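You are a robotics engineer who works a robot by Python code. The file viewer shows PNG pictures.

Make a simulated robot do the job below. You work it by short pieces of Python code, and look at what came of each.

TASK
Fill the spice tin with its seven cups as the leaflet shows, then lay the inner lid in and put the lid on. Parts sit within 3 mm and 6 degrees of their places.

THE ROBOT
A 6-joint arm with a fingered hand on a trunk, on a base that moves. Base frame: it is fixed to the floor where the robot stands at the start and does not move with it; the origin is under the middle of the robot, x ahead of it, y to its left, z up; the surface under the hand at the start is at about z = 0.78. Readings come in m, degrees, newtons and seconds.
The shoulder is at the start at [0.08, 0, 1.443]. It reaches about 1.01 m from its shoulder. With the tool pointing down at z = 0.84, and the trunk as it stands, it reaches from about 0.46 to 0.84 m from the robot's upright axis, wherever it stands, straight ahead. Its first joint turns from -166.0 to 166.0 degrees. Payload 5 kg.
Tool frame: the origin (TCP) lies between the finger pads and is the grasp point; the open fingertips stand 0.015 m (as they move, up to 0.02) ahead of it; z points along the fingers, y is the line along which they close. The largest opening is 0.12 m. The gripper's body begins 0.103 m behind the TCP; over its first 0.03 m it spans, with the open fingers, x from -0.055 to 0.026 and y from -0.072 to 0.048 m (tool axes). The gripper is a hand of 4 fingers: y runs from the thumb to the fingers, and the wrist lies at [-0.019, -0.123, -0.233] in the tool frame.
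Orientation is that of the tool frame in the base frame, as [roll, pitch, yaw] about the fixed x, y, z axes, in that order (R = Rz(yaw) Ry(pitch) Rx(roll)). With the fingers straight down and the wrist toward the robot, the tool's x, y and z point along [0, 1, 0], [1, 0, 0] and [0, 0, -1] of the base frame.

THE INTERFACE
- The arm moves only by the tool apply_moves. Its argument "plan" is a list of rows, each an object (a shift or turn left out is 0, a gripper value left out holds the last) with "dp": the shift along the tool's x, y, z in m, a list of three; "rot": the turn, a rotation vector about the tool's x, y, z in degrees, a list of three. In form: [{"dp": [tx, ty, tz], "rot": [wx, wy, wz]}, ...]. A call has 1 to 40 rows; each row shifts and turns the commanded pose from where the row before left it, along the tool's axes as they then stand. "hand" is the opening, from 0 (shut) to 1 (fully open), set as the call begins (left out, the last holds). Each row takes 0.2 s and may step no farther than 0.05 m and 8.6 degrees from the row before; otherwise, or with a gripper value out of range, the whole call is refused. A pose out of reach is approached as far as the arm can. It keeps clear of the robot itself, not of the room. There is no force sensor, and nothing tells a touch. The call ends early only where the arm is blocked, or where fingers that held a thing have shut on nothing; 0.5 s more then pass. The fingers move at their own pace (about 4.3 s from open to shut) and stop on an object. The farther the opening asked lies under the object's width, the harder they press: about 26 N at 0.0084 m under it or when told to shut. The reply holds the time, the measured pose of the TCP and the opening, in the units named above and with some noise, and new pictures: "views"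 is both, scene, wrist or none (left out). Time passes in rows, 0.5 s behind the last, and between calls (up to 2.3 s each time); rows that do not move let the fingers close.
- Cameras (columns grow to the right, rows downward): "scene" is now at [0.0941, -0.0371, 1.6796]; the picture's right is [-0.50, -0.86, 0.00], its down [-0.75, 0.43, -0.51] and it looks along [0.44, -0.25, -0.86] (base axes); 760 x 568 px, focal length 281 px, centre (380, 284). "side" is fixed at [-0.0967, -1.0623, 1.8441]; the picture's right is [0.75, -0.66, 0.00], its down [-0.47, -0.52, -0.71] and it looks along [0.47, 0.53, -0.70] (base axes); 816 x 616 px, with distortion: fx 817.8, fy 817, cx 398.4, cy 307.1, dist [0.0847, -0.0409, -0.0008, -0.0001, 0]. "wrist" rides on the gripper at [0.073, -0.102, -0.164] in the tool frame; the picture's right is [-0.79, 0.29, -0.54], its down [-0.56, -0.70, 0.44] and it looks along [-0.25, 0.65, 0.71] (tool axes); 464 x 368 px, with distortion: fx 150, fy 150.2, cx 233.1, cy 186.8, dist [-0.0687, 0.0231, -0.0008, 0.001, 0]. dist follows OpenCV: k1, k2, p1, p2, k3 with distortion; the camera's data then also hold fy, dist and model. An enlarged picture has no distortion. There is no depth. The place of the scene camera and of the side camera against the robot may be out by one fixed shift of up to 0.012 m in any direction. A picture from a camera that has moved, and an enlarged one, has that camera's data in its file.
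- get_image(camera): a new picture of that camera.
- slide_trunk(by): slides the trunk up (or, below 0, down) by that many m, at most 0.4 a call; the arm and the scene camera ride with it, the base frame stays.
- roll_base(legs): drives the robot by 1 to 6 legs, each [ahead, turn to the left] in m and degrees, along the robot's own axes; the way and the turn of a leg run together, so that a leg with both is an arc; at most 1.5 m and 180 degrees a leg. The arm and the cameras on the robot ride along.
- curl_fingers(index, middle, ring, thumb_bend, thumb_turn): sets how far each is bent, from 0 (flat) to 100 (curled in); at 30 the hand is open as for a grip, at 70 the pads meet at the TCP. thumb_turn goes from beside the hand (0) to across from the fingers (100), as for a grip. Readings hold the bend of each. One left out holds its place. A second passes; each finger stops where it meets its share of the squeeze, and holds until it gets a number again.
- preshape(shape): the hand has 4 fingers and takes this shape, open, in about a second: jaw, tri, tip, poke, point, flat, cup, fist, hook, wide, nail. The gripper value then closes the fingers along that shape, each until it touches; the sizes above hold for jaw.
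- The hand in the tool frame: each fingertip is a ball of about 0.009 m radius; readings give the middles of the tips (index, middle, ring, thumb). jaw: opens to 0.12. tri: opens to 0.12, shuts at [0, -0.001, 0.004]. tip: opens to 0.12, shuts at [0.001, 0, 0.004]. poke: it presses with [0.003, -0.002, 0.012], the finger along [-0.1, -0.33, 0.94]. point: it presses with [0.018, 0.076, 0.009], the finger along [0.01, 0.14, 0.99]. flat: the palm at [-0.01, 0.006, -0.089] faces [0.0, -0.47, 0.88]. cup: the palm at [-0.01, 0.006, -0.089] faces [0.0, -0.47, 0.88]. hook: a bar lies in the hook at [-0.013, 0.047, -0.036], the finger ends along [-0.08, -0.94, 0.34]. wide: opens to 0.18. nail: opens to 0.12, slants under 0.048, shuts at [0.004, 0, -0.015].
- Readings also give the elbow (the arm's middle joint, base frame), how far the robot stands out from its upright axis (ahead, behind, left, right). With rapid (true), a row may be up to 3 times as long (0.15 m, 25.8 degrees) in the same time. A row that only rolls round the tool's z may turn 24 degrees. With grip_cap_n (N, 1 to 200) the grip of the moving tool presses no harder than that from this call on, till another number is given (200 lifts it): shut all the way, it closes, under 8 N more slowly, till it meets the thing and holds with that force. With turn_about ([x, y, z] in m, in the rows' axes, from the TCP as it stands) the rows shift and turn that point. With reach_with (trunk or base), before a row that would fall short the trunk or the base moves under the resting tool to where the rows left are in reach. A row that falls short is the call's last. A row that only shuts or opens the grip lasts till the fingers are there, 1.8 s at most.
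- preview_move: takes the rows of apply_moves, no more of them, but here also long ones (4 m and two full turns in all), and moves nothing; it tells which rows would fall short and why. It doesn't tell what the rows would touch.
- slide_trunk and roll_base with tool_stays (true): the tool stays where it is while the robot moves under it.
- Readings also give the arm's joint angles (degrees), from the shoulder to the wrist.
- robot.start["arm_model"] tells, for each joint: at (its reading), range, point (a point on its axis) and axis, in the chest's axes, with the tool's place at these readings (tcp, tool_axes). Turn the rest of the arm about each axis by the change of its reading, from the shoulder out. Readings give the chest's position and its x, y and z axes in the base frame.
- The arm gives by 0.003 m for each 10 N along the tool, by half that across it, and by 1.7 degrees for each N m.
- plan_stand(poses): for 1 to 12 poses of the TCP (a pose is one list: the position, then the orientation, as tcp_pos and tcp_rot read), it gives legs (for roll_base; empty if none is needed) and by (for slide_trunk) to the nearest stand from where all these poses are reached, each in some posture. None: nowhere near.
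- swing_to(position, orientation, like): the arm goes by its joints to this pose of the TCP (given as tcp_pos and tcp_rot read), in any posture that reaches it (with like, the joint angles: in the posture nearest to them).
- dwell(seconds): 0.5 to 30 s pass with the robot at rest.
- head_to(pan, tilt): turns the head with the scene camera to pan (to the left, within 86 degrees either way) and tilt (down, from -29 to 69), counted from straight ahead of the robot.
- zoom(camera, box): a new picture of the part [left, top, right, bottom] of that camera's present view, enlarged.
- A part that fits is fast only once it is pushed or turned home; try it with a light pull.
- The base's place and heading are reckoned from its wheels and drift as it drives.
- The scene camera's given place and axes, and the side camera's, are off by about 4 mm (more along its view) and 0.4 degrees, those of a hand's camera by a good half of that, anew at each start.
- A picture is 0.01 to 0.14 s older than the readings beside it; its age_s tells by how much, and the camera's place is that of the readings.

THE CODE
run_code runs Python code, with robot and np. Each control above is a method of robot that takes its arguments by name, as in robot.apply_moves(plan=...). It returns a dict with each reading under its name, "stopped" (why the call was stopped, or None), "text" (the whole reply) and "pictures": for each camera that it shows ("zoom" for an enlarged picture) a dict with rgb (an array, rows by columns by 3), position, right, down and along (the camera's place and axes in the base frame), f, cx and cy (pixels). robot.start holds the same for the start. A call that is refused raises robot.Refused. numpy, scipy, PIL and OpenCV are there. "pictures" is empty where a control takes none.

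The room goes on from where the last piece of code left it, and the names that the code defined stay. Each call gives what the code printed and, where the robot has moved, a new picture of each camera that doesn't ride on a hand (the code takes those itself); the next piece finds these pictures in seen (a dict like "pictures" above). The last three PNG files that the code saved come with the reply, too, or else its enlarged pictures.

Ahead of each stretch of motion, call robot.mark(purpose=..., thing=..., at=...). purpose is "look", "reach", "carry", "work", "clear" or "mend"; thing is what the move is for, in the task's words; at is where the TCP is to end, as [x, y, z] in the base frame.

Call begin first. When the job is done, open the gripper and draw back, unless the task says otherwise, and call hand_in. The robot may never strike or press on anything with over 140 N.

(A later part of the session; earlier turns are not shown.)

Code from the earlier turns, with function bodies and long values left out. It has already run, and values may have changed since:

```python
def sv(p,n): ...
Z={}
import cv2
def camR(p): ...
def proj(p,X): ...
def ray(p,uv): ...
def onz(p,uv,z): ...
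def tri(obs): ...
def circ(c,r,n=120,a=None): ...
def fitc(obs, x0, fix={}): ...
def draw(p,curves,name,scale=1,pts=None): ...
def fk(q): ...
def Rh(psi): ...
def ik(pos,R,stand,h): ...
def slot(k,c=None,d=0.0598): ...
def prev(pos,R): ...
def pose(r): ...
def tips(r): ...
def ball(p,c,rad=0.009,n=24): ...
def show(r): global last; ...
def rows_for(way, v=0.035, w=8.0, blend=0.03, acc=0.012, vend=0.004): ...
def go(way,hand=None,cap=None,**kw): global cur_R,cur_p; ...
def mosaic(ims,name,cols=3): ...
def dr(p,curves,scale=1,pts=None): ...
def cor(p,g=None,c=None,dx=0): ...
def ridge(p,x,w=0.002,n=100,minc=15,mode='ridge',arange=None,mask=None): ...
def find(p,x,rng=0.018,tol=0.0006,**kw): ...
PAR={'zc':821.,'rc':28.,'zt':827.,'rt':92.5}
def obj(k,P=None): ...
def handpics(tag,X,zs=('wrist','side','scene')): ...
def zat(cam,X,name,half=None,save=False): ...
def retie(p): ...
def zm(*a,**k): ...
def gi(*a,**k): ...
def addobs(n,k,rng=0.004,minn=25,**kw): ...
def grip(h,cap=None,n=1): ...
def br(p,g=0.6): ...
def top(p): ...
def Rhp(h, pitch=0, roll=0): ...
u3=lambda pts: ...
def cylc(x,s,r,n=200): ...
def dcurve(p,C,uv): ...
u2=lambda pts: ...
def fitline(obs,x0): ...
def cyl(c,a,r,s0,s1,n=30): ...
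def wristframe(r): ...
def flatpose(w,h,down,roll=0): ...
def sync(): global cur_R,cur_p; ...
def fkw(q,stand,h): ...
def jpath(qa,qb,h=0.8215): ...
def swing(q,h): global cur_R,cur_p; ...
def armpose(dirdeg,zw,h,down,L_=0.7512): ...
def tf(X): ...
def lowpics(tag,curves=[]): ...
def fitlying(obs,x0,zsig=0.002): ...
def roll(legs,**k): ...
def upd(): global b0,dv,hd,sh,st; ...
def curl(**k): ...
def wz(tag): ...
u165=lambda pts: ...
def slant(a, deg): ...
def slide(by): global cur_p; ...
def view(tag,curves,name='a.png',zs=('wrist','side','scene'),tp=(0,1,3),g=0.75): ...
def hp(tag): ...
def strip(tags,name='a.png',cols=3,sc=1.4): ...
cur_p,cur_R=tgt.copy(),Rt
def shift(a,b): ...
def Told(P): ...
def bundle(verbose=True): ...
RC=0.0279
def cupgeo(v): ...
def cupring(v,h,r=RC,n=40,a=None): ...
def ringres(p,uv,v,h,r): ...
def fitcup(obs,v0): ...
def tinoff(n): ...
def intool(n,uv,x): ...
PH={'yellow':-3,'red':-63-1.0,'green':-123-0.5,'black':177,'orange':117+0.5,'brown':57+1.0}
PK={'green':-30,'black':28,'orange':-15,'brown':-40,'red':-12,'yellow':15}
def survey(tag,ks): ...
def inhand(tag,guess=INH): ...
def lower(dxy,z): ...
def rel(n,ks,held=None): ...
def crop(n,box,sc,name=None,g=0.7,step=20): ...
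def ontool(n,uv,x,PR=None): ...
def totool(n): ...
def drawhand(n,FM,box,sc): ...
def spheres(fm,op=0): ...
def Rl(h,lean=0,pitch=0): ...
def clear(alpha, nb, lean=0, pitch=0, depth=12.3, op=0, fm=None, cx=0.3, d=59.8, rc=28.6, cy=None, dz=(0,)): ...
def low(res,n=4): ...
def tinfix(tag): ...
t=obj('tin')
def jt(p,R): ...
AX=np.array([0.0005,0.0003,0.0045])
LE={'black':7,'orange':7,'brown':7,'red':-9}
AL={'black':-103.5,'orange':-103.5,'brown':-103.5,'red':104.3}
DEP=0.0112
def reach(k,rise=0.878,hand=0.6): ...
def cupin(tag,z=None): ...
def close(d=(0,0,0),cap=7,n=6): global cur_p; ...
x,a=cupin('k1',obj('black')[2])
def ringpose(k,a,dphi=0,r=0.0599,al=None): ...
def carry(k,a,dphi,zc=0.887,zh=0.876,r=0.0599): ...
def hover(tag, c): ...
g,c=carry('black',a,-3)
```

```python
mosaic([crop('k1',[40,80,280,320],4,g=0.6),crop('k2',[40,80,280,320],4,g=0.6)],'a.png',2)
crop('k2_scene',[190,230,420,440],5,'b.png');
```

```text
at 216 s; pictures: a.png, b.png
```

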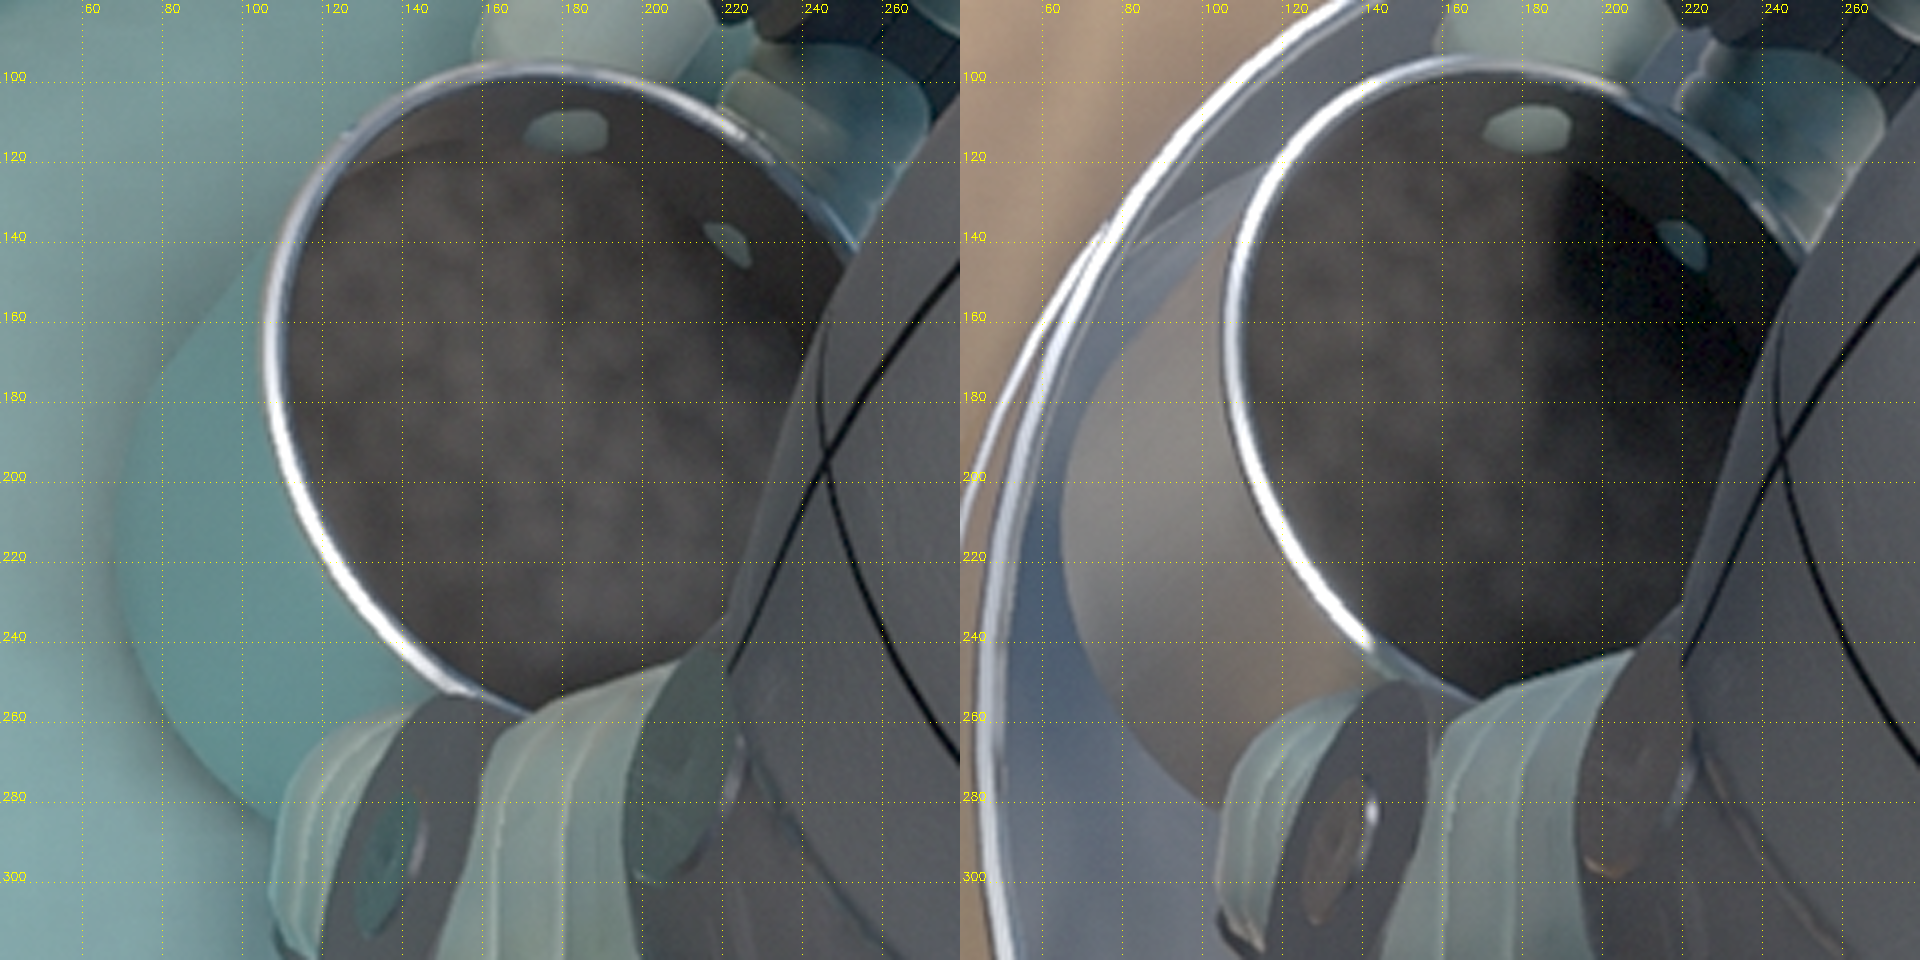

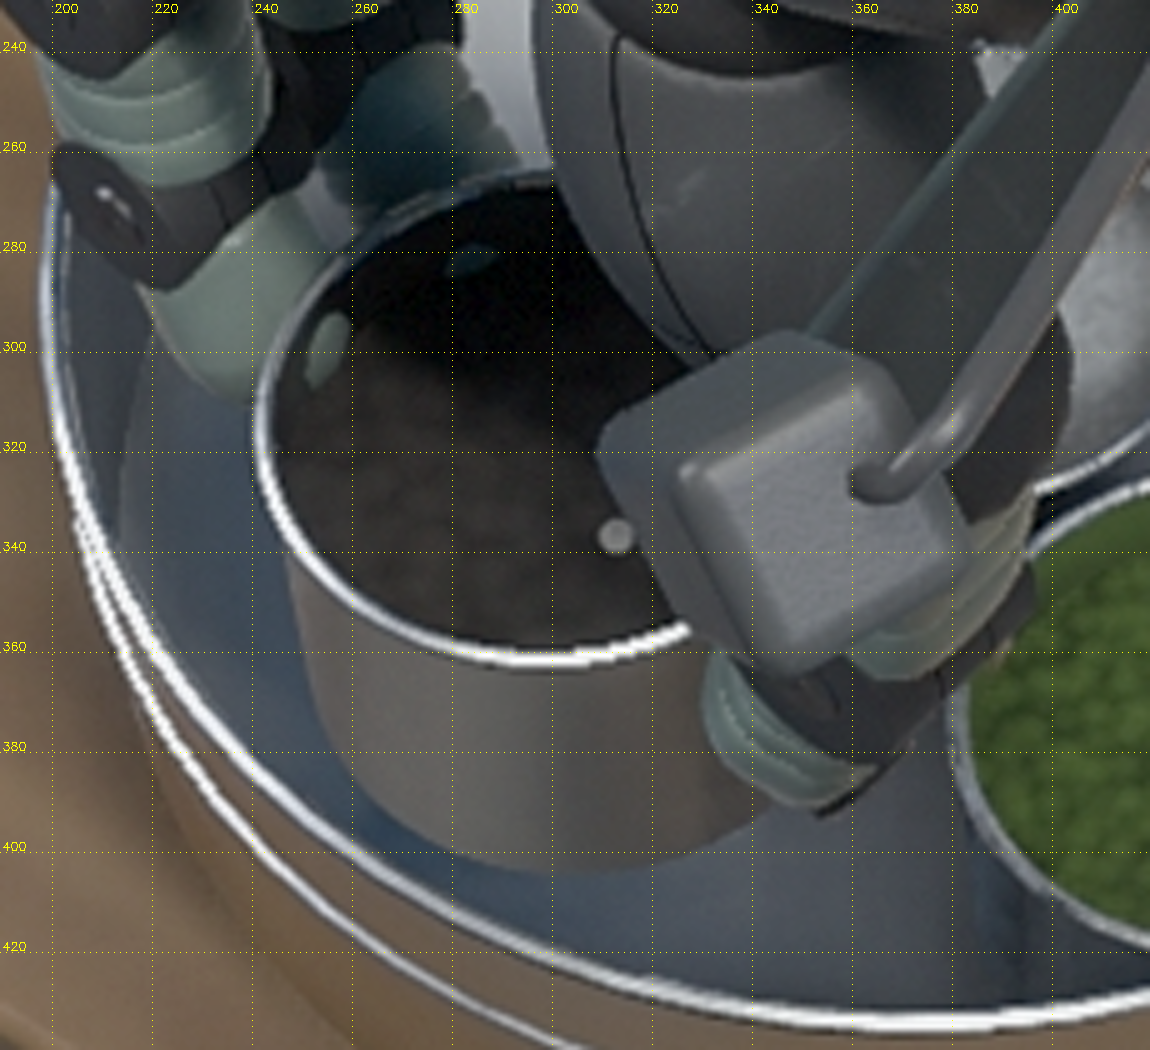

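```python
def tinfit(q,free_z=False):
    t=obj('tin'); xt,uv=find(q,t,rng=0.004,n=200); xt,e=fitc([(q,uv)],xt,{3:t[3]} if free_z else {2:t[2],3:t[3]}); return (t-xt)[:3],uv
def pol(x):
    d=(x[:3]-obj('tin')[:3])*1000; return 'r %.1f phi %.1f z %.1f'%(np.hypot(*d[:2]),np.degrees(np.arctan2(d[1],d[0])),x[2]*1000)
qs=cor(Z['k2_scene'],dx=np.array([1.5,-0.6,0])/1000)
us=np.array([(256,381.5),(264,391.5),(280,400.3),(300,403.8),(320,402),(340,394.5)]); uw=np.array([(71,180),(64.5,200),(64.3,215),(68.5,240),(80,260),(100,280.5)])
o1,uv1=tinfit(cor(Z['k2t'])); o2,_=tinoff('k2t'); print(o1*1000,o2*1000)
for z in (0.841,0.8426):
    x0=np.r_[c[:2],z,0.0284]
    print(z,'scene',pol(fitc([(qs,us)],x0,{2:z,3:0.0284})[0]),'| wrist',[pol(fitc([(cor(Z['k2'],dx=o),uw)],x0,{2:z,3:0.0284})[0]) for o in (o1,o2)])
# reference: on the mat
u0=np.array([(77,180),(70,200),(68.5,220),(72,240),(81,260),(100,280)]); x1,_=find(cor(Z['k1']),obj('black'),rng=0.006,minc=8)
f=fitc([(cor(Z['k1']),u0)],np.r_[x1[:2],0.789,0.0284],{2:0.789,3:0.0284})[0]; p,R=pose(Z['k1']['r']); print('foot-rim on mat, heading frame',(Rh(28).T@(f[:3]-np.array([.563,-.4174,.789]))*1000).round(1))
q=cor(Z['k2t'],dx=o1); q['rgb']=br(q,0.75); mosaic([dr(q,[circ(t,t[3],120)],3,uv1)],'a.png',1)
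```

```text
tin seen off by [1.17 0.24 1.8 ] 136 0.24
[-2.1558  0.0948  0.    ] [-1.165  -0.2446 -1.8024]
0.841 scene r 60.8 phi 172.1 z 841.0 | wrist ['r 61.3 phi 171.8 z 841.0', 'r 60.6 phi 172.6 z 841.0']
0.8426 scene r 61.4 phi 172.7 z 842.6 | wrist ['r 61.6 phi 172.3 z 842.6', 'r 61.0 phi 173.1 z 842.6']
foot-rim on mat, heading frame [-1.2 -0.3 -0. ]
at 216 s; pictures: a.png
```

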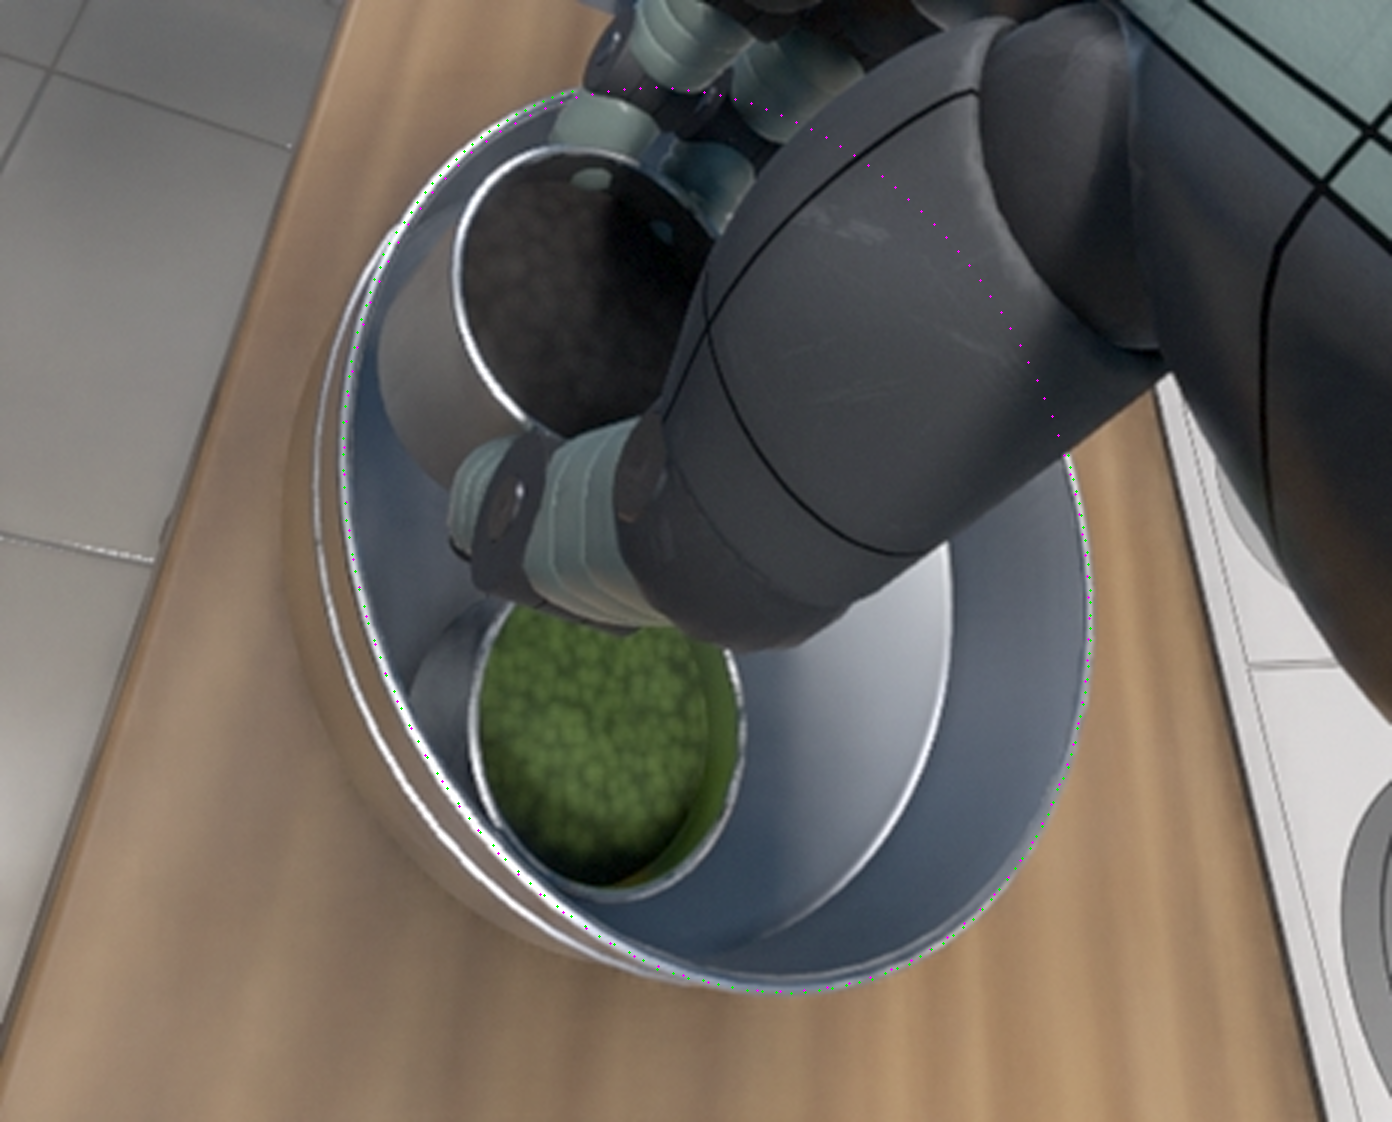

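```python
def descend(k,a,dphi,r,lean,above=0.0012,dxy=(0,0)):
    LE[k]=lean; g,R,c=ringpose(k,a,dphi,r); g=g+[dxy[0]/1000,dxy[1]/1000,above]
    go([(np.r_[g[:2],cur_p[2]-0.004],R),(g,R)],blend=0.002,v=0.011,w=4,acc=0.0035,vend=0.0015); return c
c=descend('black',a,-2.5,0.0591,5)
def seat(tag,k,ks,zr=None,cams=('wrist','scene','side')):
    t=obj('tin'); ims=[]; res={}
    for cam in cams:
        n=tag+'_'+cam; zat(cam,circ(t,0.1),n); q=cor(Z[n]); o,uv=tinfit(q,cam=='wrist')
        b={'side':[-0.13,0.22,0],'scene':[-1.4,0.4,0],'wrist':[0,0,0]}[cam]
        s=cam+' tin '+str((-o*1000-b).round(1))+' n%d'%len(uv); q=cor(Z[n],dx=o); cs=[]
        for kk in [k]+ks:
            x0=np.r_[slot(kk,t),PAR['zs']/1000,RC]
            if kk==k and zr is not None: x0[:3]=zr
            x,uv=find(q,x0,rng=0.003,w=0.0014,minc=8)
            if len(uv)>10: x,_=fitc([(q,uv)],x,{2:x0[2],3:RC})
            s+=' | %s %s n%d'%(kk,pol(x),len(uv)); cs.append(circ(x,RC,24)); res[cam,kk]=(x,len(uv))
        print(s); q['rgb']=br(q,0.75)
        im=dr(q,cs,{'wrist':1.9,'scene':2,'side':1.15}[cam])
        if cam=='scene':
            u=(proj(q,t[None,:3])[0]*2).astype(int); im=im[max(u[1]-350,0):u[1]+350,max(u[0]-440,0):u[0]+440]
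        ims.append(im)
    hp(tag); ims.append(cv2.resize(br(Z[tag],0.75),None,fx=1.9,fy=1.9)); mosaic(ims,tag+'.png',2); return res
res=seat('k3','black',['green','white'],c+[0,0,DEP+0.0012])
```

```text
9 rows
{'stopped': None, 't': 217.7, 'tcp_pos': [0.4756, 0.01, 0.8233], 'tcp_rot': [179.8, -4.8, 160.8], 'grip_width': 0.047, 'bend': [54.0, 54.0, 100.0, 53.0, 100.0], 'fingertips': [[0.0111, 0.0318, 0.0052], [-0.0115, 0.032, 0.0045], [-0.0329, -0.0044, -0.0773], [-0.0009, -0.0372, 0.0044]], 'joint angles': [-44.0, 6.3, 0.0, 110.7, 28.3, -91.3, -36.2]}
  cmd [0.4746 0.0098 0.8229] err mm [0.9815 0.1713 0.448 ]
wrist tin [ 0.5 -1.2  1.8] n111 | black r 59.1 phi 173.6 z 829.9 n41 | green r 60.2 phi -122.8 z 828.7 n41 | white r 2.1 phi -25.3 z 828.7 n0
scene tin [-0.2  0.3 -0. ] n112 | black r 59.1 phi 173.6 z 829.9 n38 | green r 61.3 phi -122.0 z 828.7 n23 | white r 3.6 phi -57.7 z 828.7 n1
side tin [-0.2 -0.5 -0. ] n96 | black r 61.5 phi 171.8 z 829.9 n11 | green r 59.5 phi -122.5 z 828.7 n42 | white r 1.7 phi 78.9 z 828.7 n22
at 218 s; pictures: scene, side, k3.png
```

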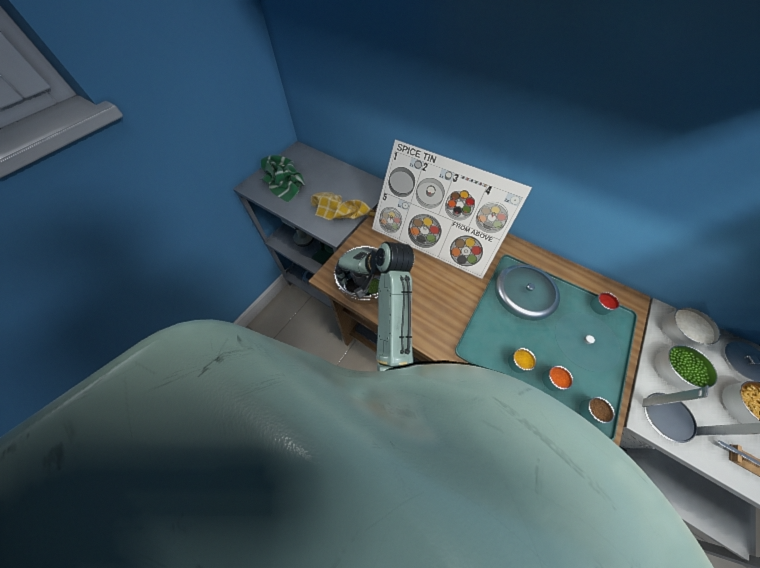

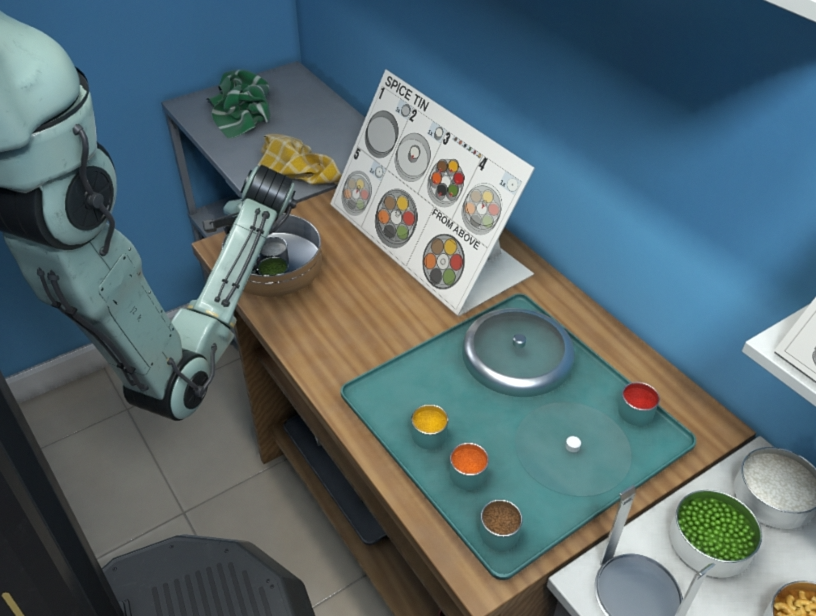

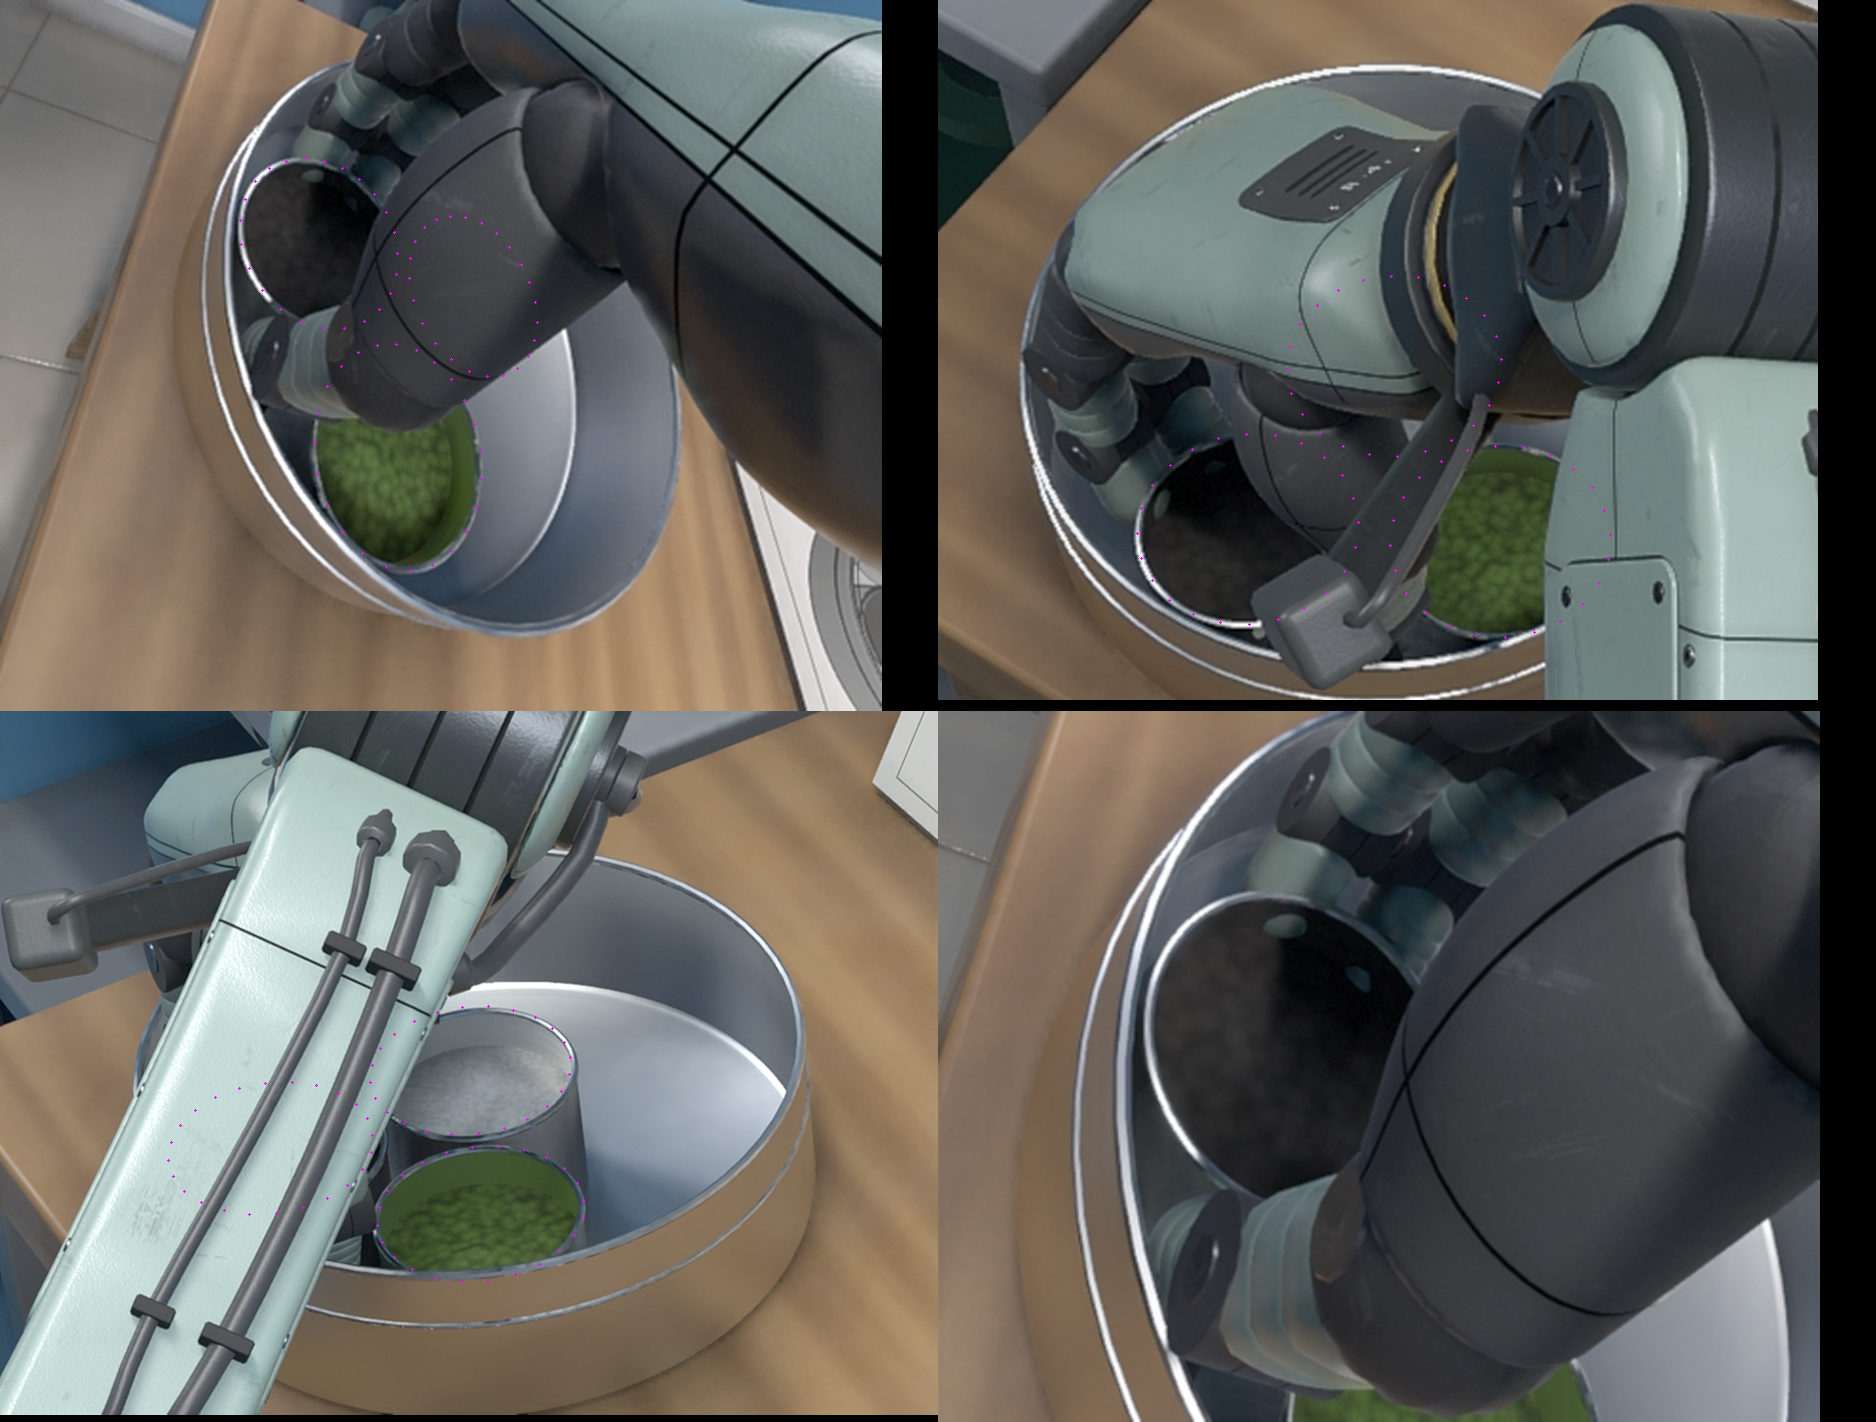

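```python
def P2(r,ph): return r/1000*np.array([np.cos(np.radians(ph)),np.sin(np.radians(ph)),0])
def nudge(k,a,frm,to,dz,heading,lean=None):
    R=Rl(heading,LE[k] if lean is None else lean); c=cur_p+cur_R@a+P2(*to)-P2(*frm)+[0,0,dz/1000]
    go([(c-R@a,R)],v=0.002,w=2,acc=0.004,vend=0.001)
nudge('black',a,(59.1,173.6),(59.6,177),-1.6,74)
res=seat('k4','black',['green'])
```

```text
3 rows
{'stopped': None, 't': 219.2, 'tcp_pos': [0.4747, 0.007, 0.8217], 'tcp_rot': [179.7, -4.8, 164.1], 'grip_width': 0.0472, 'bend': [55.0, 54.0, 100.0, 53.0, 100.0], 'fingertips': [[0.0111, 0.0318, 0.0052], [-0.0115, 0.032, 0.0045], [-0.0329, -0.0044, -0.0773], [-0.0009, -0.0372, 0.0044]], 'joint angles': [-43.1, 6.7, 0.0, 110.0, 30.1, -92.8, -39.5]}
  cmd [0.4738 0.0064 0.8213] err mm [0.9485 0.5836 0.448 ]
wrist tin [ 0.8 -0.3  1.2] n107 | black r 59.9 phi 177.4 z 828.7 n42 | green r 60.4 phi -123.0 z 828.7 n38
scene tin [-0.1  0.2 -0. ] n121 | black r 59.9 phi 177.4 z 828.7 n36 | green r 61.2 phi -122.2 z 828.7 n28
side tin [-0.3 -0.7 -0. ] n101 | black r 57.2 phi 176.4 z 828.7 n10 | green r 60.4 phi -122.3 z 828.7 n39
at 219 s; pictures: scene, side, k4.png
```

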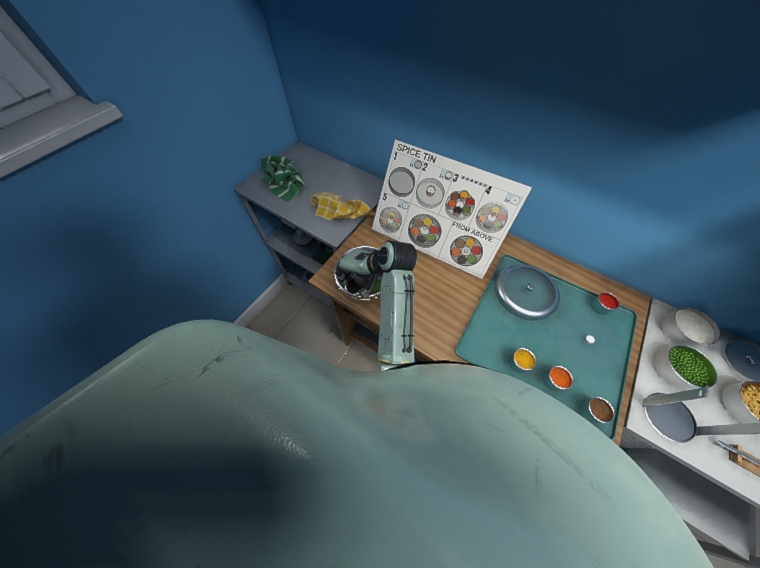

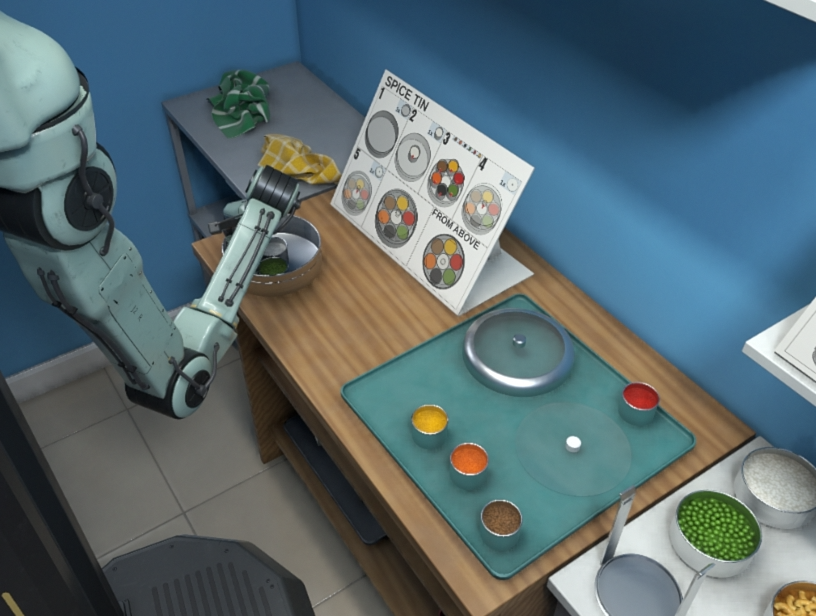

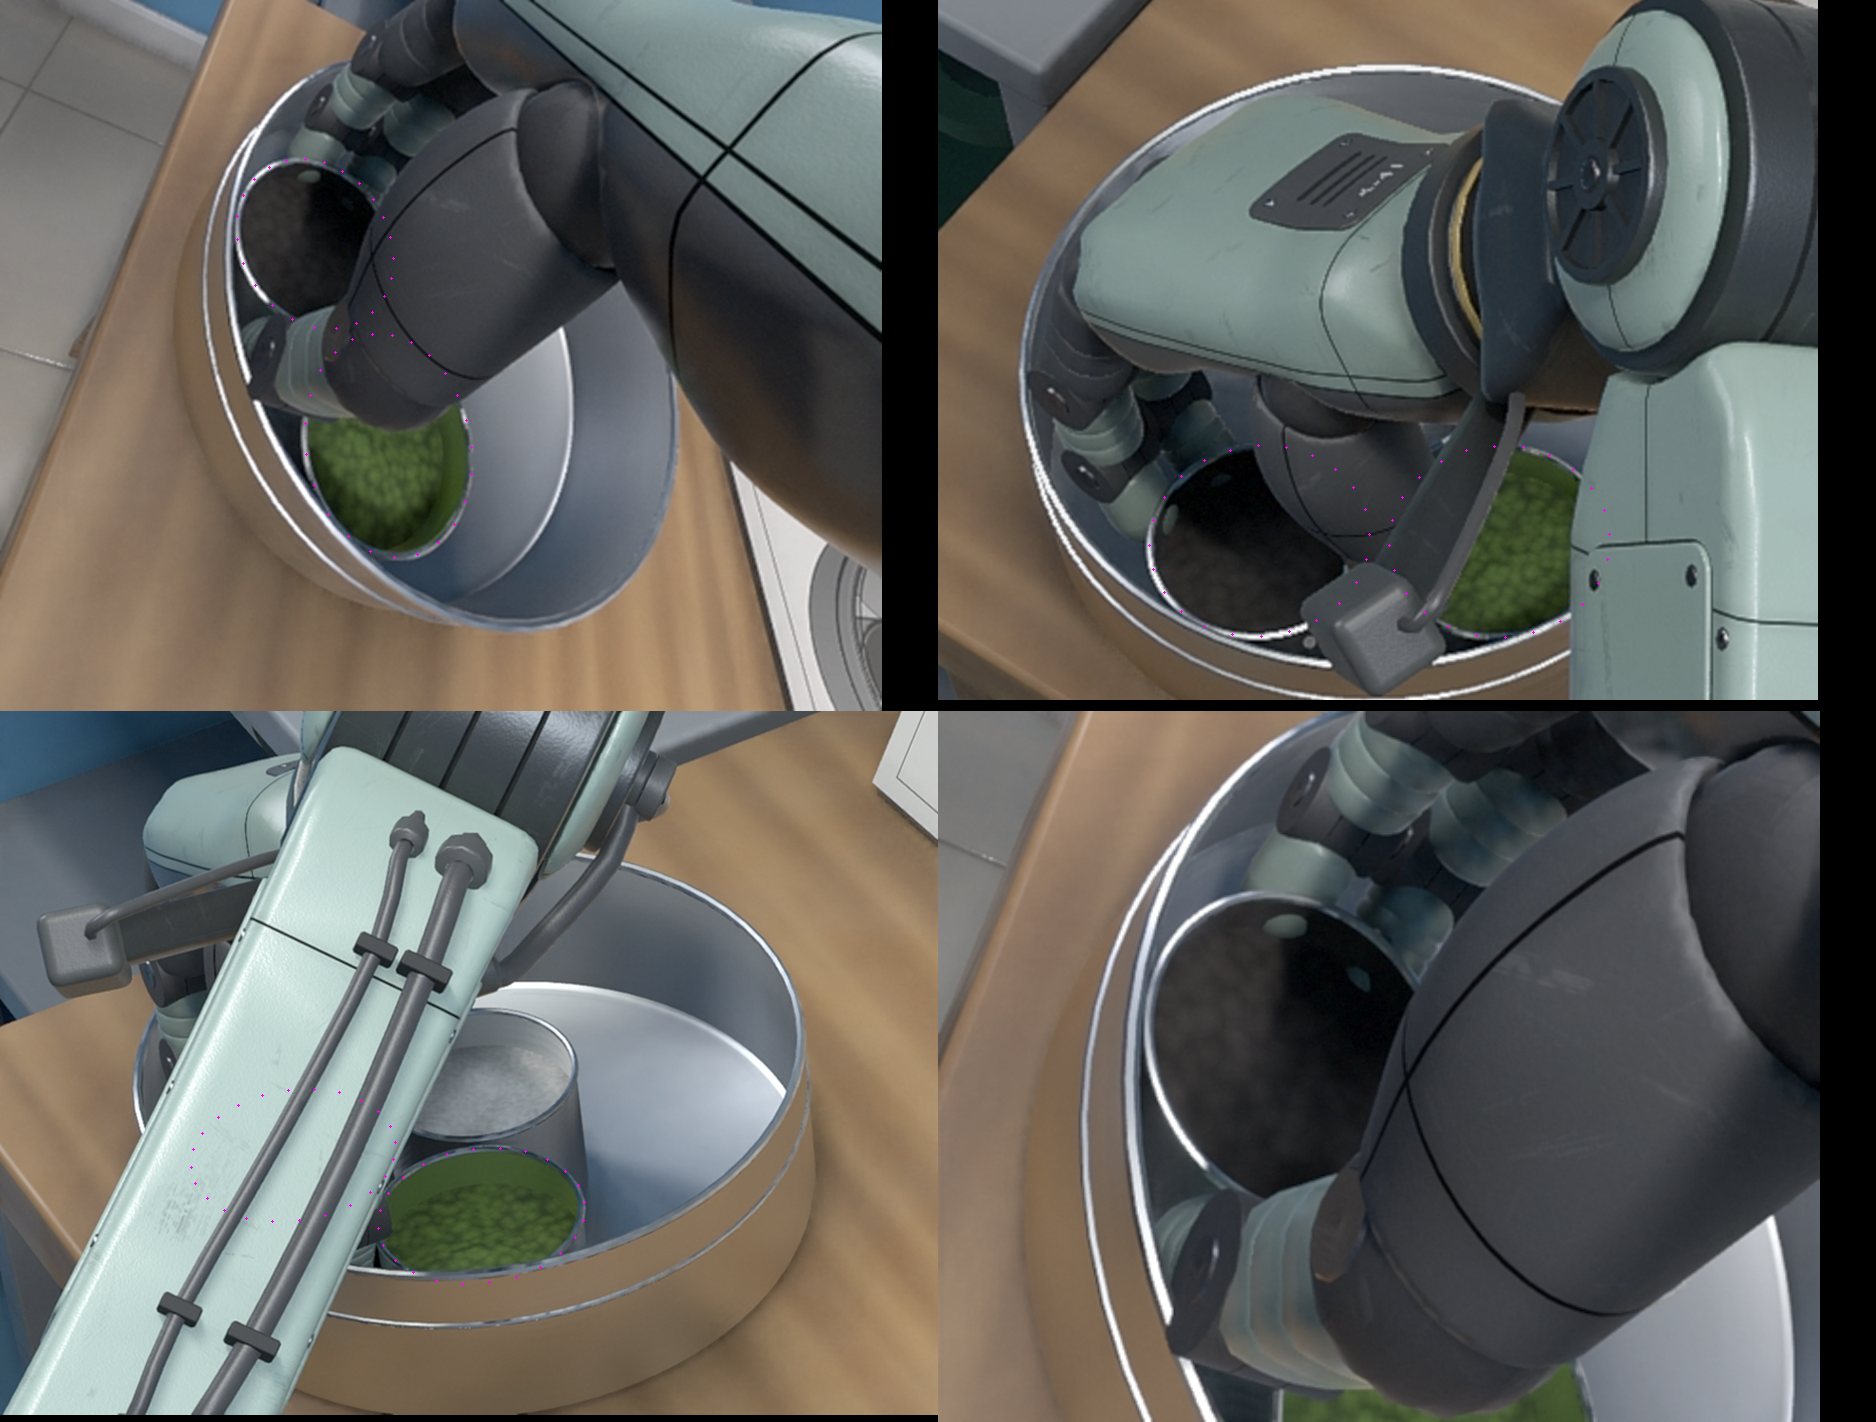

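```python
robot.mark(purpose='clear',thing='black cup',at=(cur_p+[0,0,0.03]).tolist())
grip(0.455)
res=seat('k5','black',['green'])
```

```text
{'stopped': None, 't': 220.4, 'tcp_pos': [0.4748, 0.0076, 0.8209], 'tcp_rot': [-180.0, -4.8, 164.1], 'grip_width': 0.0535, 'bend': [52.0, 52.0, 100.0, 51.0, 100.0], 'fingertips': [[0.0103, 0.0368, 0.0048], [-0.0116, 0.0362, 0.0059], [-0.0329, -0.0044, -0.0773], [-0.0005, -0.0397, 0.0036]], 'joint angles': [-43.2, 6.8, 0.0, 109.8, 30.0, -92.8, -39.5]}
  cmd [0.4738 0.0064 0.8213] err mm [ 1.0485  1.1836 -0.352 ]
wrist tin [ 0.6 -0.2  1.3] n103 | black r 59.8 phi 177.1 z 828.7 n45 | green r 60.3 phi -122.9 z 828.7 n34
scene tin [-0.1  0.1 -0. ] n119 | black r 59.8 phi 177.0 z 828.7 n47 | green r 61.2 phi -122.2 z 828.7 n27
side tin [-0.3 -0.8 -0. ] n97 | black r 57.3 phi 175.7 z 828.7 n10 | green r 60.4 phi -122.4 z 828.7 n39
at 220 s; pictures: scene, side, k5.png
```

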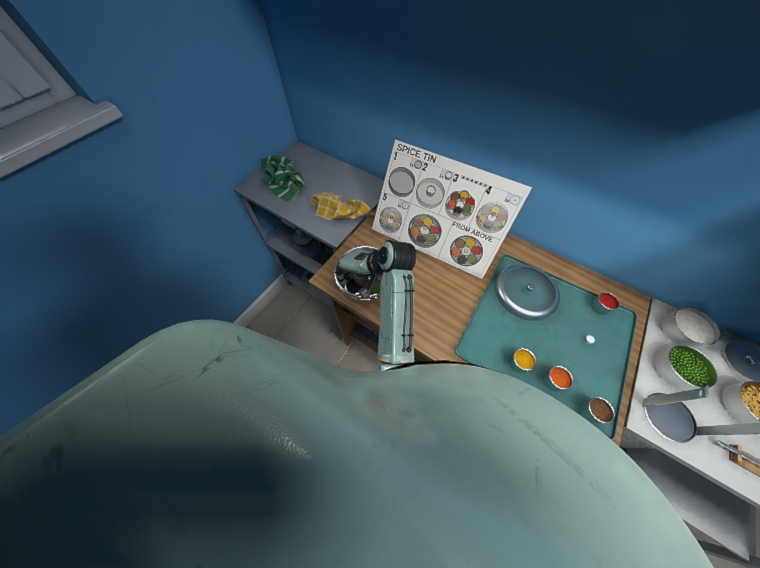

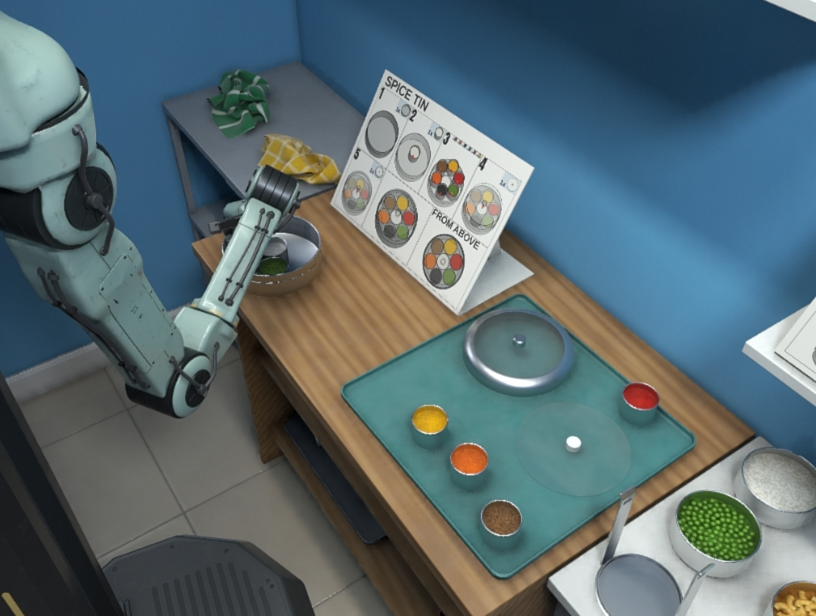

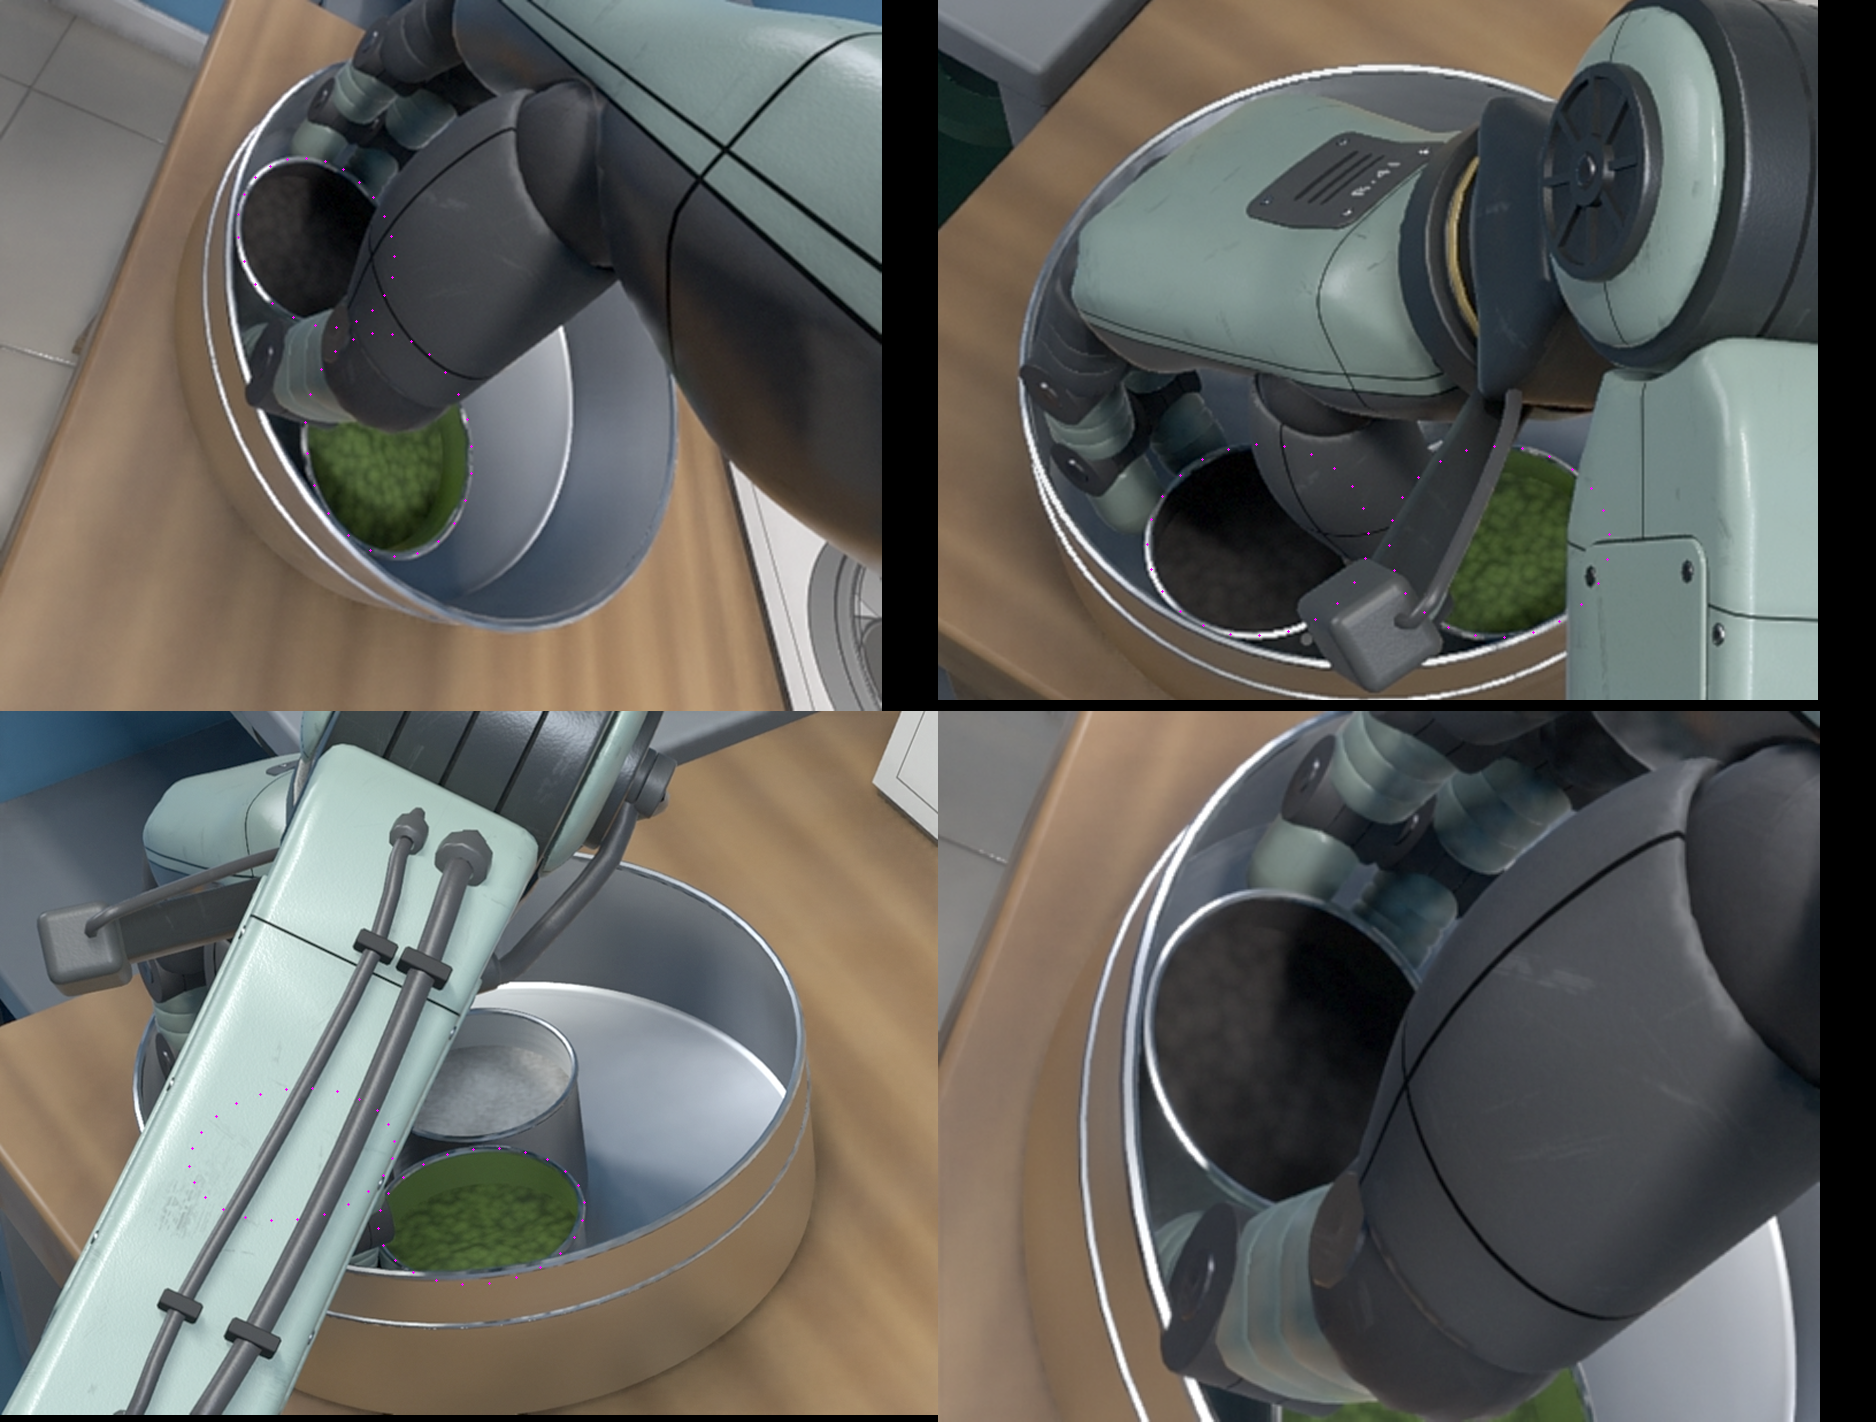

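```python
def out_of(h=0.48): go([(cur_p+[0,0,0.027],cur_R)],hand=h,v=0.012,acc=0.004,vend=0.008)
out_of()
AX=np.array([0.0004,-0.0012,0.0042]); LE.update(orange=5.5,brown=5.5)
reach('orange')
out=survey('s12',['white','green','black'])
x,a=cupin('o0',obj('orange')[2]); print(obj('orange'))
strip(['o0'],'a.png',1,2)
```

```text
4 rows
{'stopped': None, 't': 221.7, 'tcp_pos': [0.4732, 0.0058, 0.8477], 'tcp_rot': [179.8, -4.9, 164.0], 'grip_width': 0.0598, 'bend': [51.0, 50.0, 100.0, 49.0, 99.0], 'fingertips': [[0.0109, 0.0372, 0.0044], [-0.0126, 0.0376, 0.0066], [-0.033, -0.006, -0.0757], [0.0005, -0.0442, 0.0027]], 'joint angles': [-43.0, 8.0, 0.0, 113.1, 30.3, -96.6, -37.4]}
  cmd [0.4738 0.0064 0.8483] err mm [-0.5515 -0.6164 -0.552 ]
23 rows
{'stopped': None, 't': 226.7, 'tcp_pos': [0.4758, -0.5971, 0.8226], 'tcp_rot': [180.0, -5.6, 74.8], 'grip_width': 0.0724, 'bend': [46.0, 46.0, 95.0, 46.0, 100.0], 'fingertips': [[0.0107, 0.0444, 0.0057], [-0.0126, 0.0452, 0.0057], [-0.0336, -0.0083, -0.0657], [-0.0002, -0.0455, 0.0047]], 'joint angles': [34.3, 4.8, 0.0, 112.6, 25.4, -88.9, -29.5]}
  cmd [ 0.4754 -0.5983  0.8228] err mm [ 0.3733  1.2252 -0.1878]
tin seen off [-1.42 -0.71] 121
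tin seen off [-2.86 -0.39] 154
white off slot [ 0.1 -0.5  0. ] r,phi 0.5 -81.4 rms 0.19 [([0.1, -0.4], 58), ([0.1, -0.5], 72)]
green off slot [ 0.  -1.1 -0.1] r,phi 60.7 -122.9 rms 0.16 [([-0.0, -1.2], 78), ([0.0, -1.1], 94)]
black off slot [ 0.1 -0.2 -0.1] r,phi 59.7 177.2 rms 0.11 [([0.0, -0.3], 89), ([0.0, -0.2], 97)]
o0 rim [ 471.1 -597.6  829.8   27.9] 56 axis point in tool [-2.1 -4.4  3.8] width 0.0724
[ 0.4745 -0.5972  0.8298  0.0279]
at 227 s; pictures: scene, side, a.png
```

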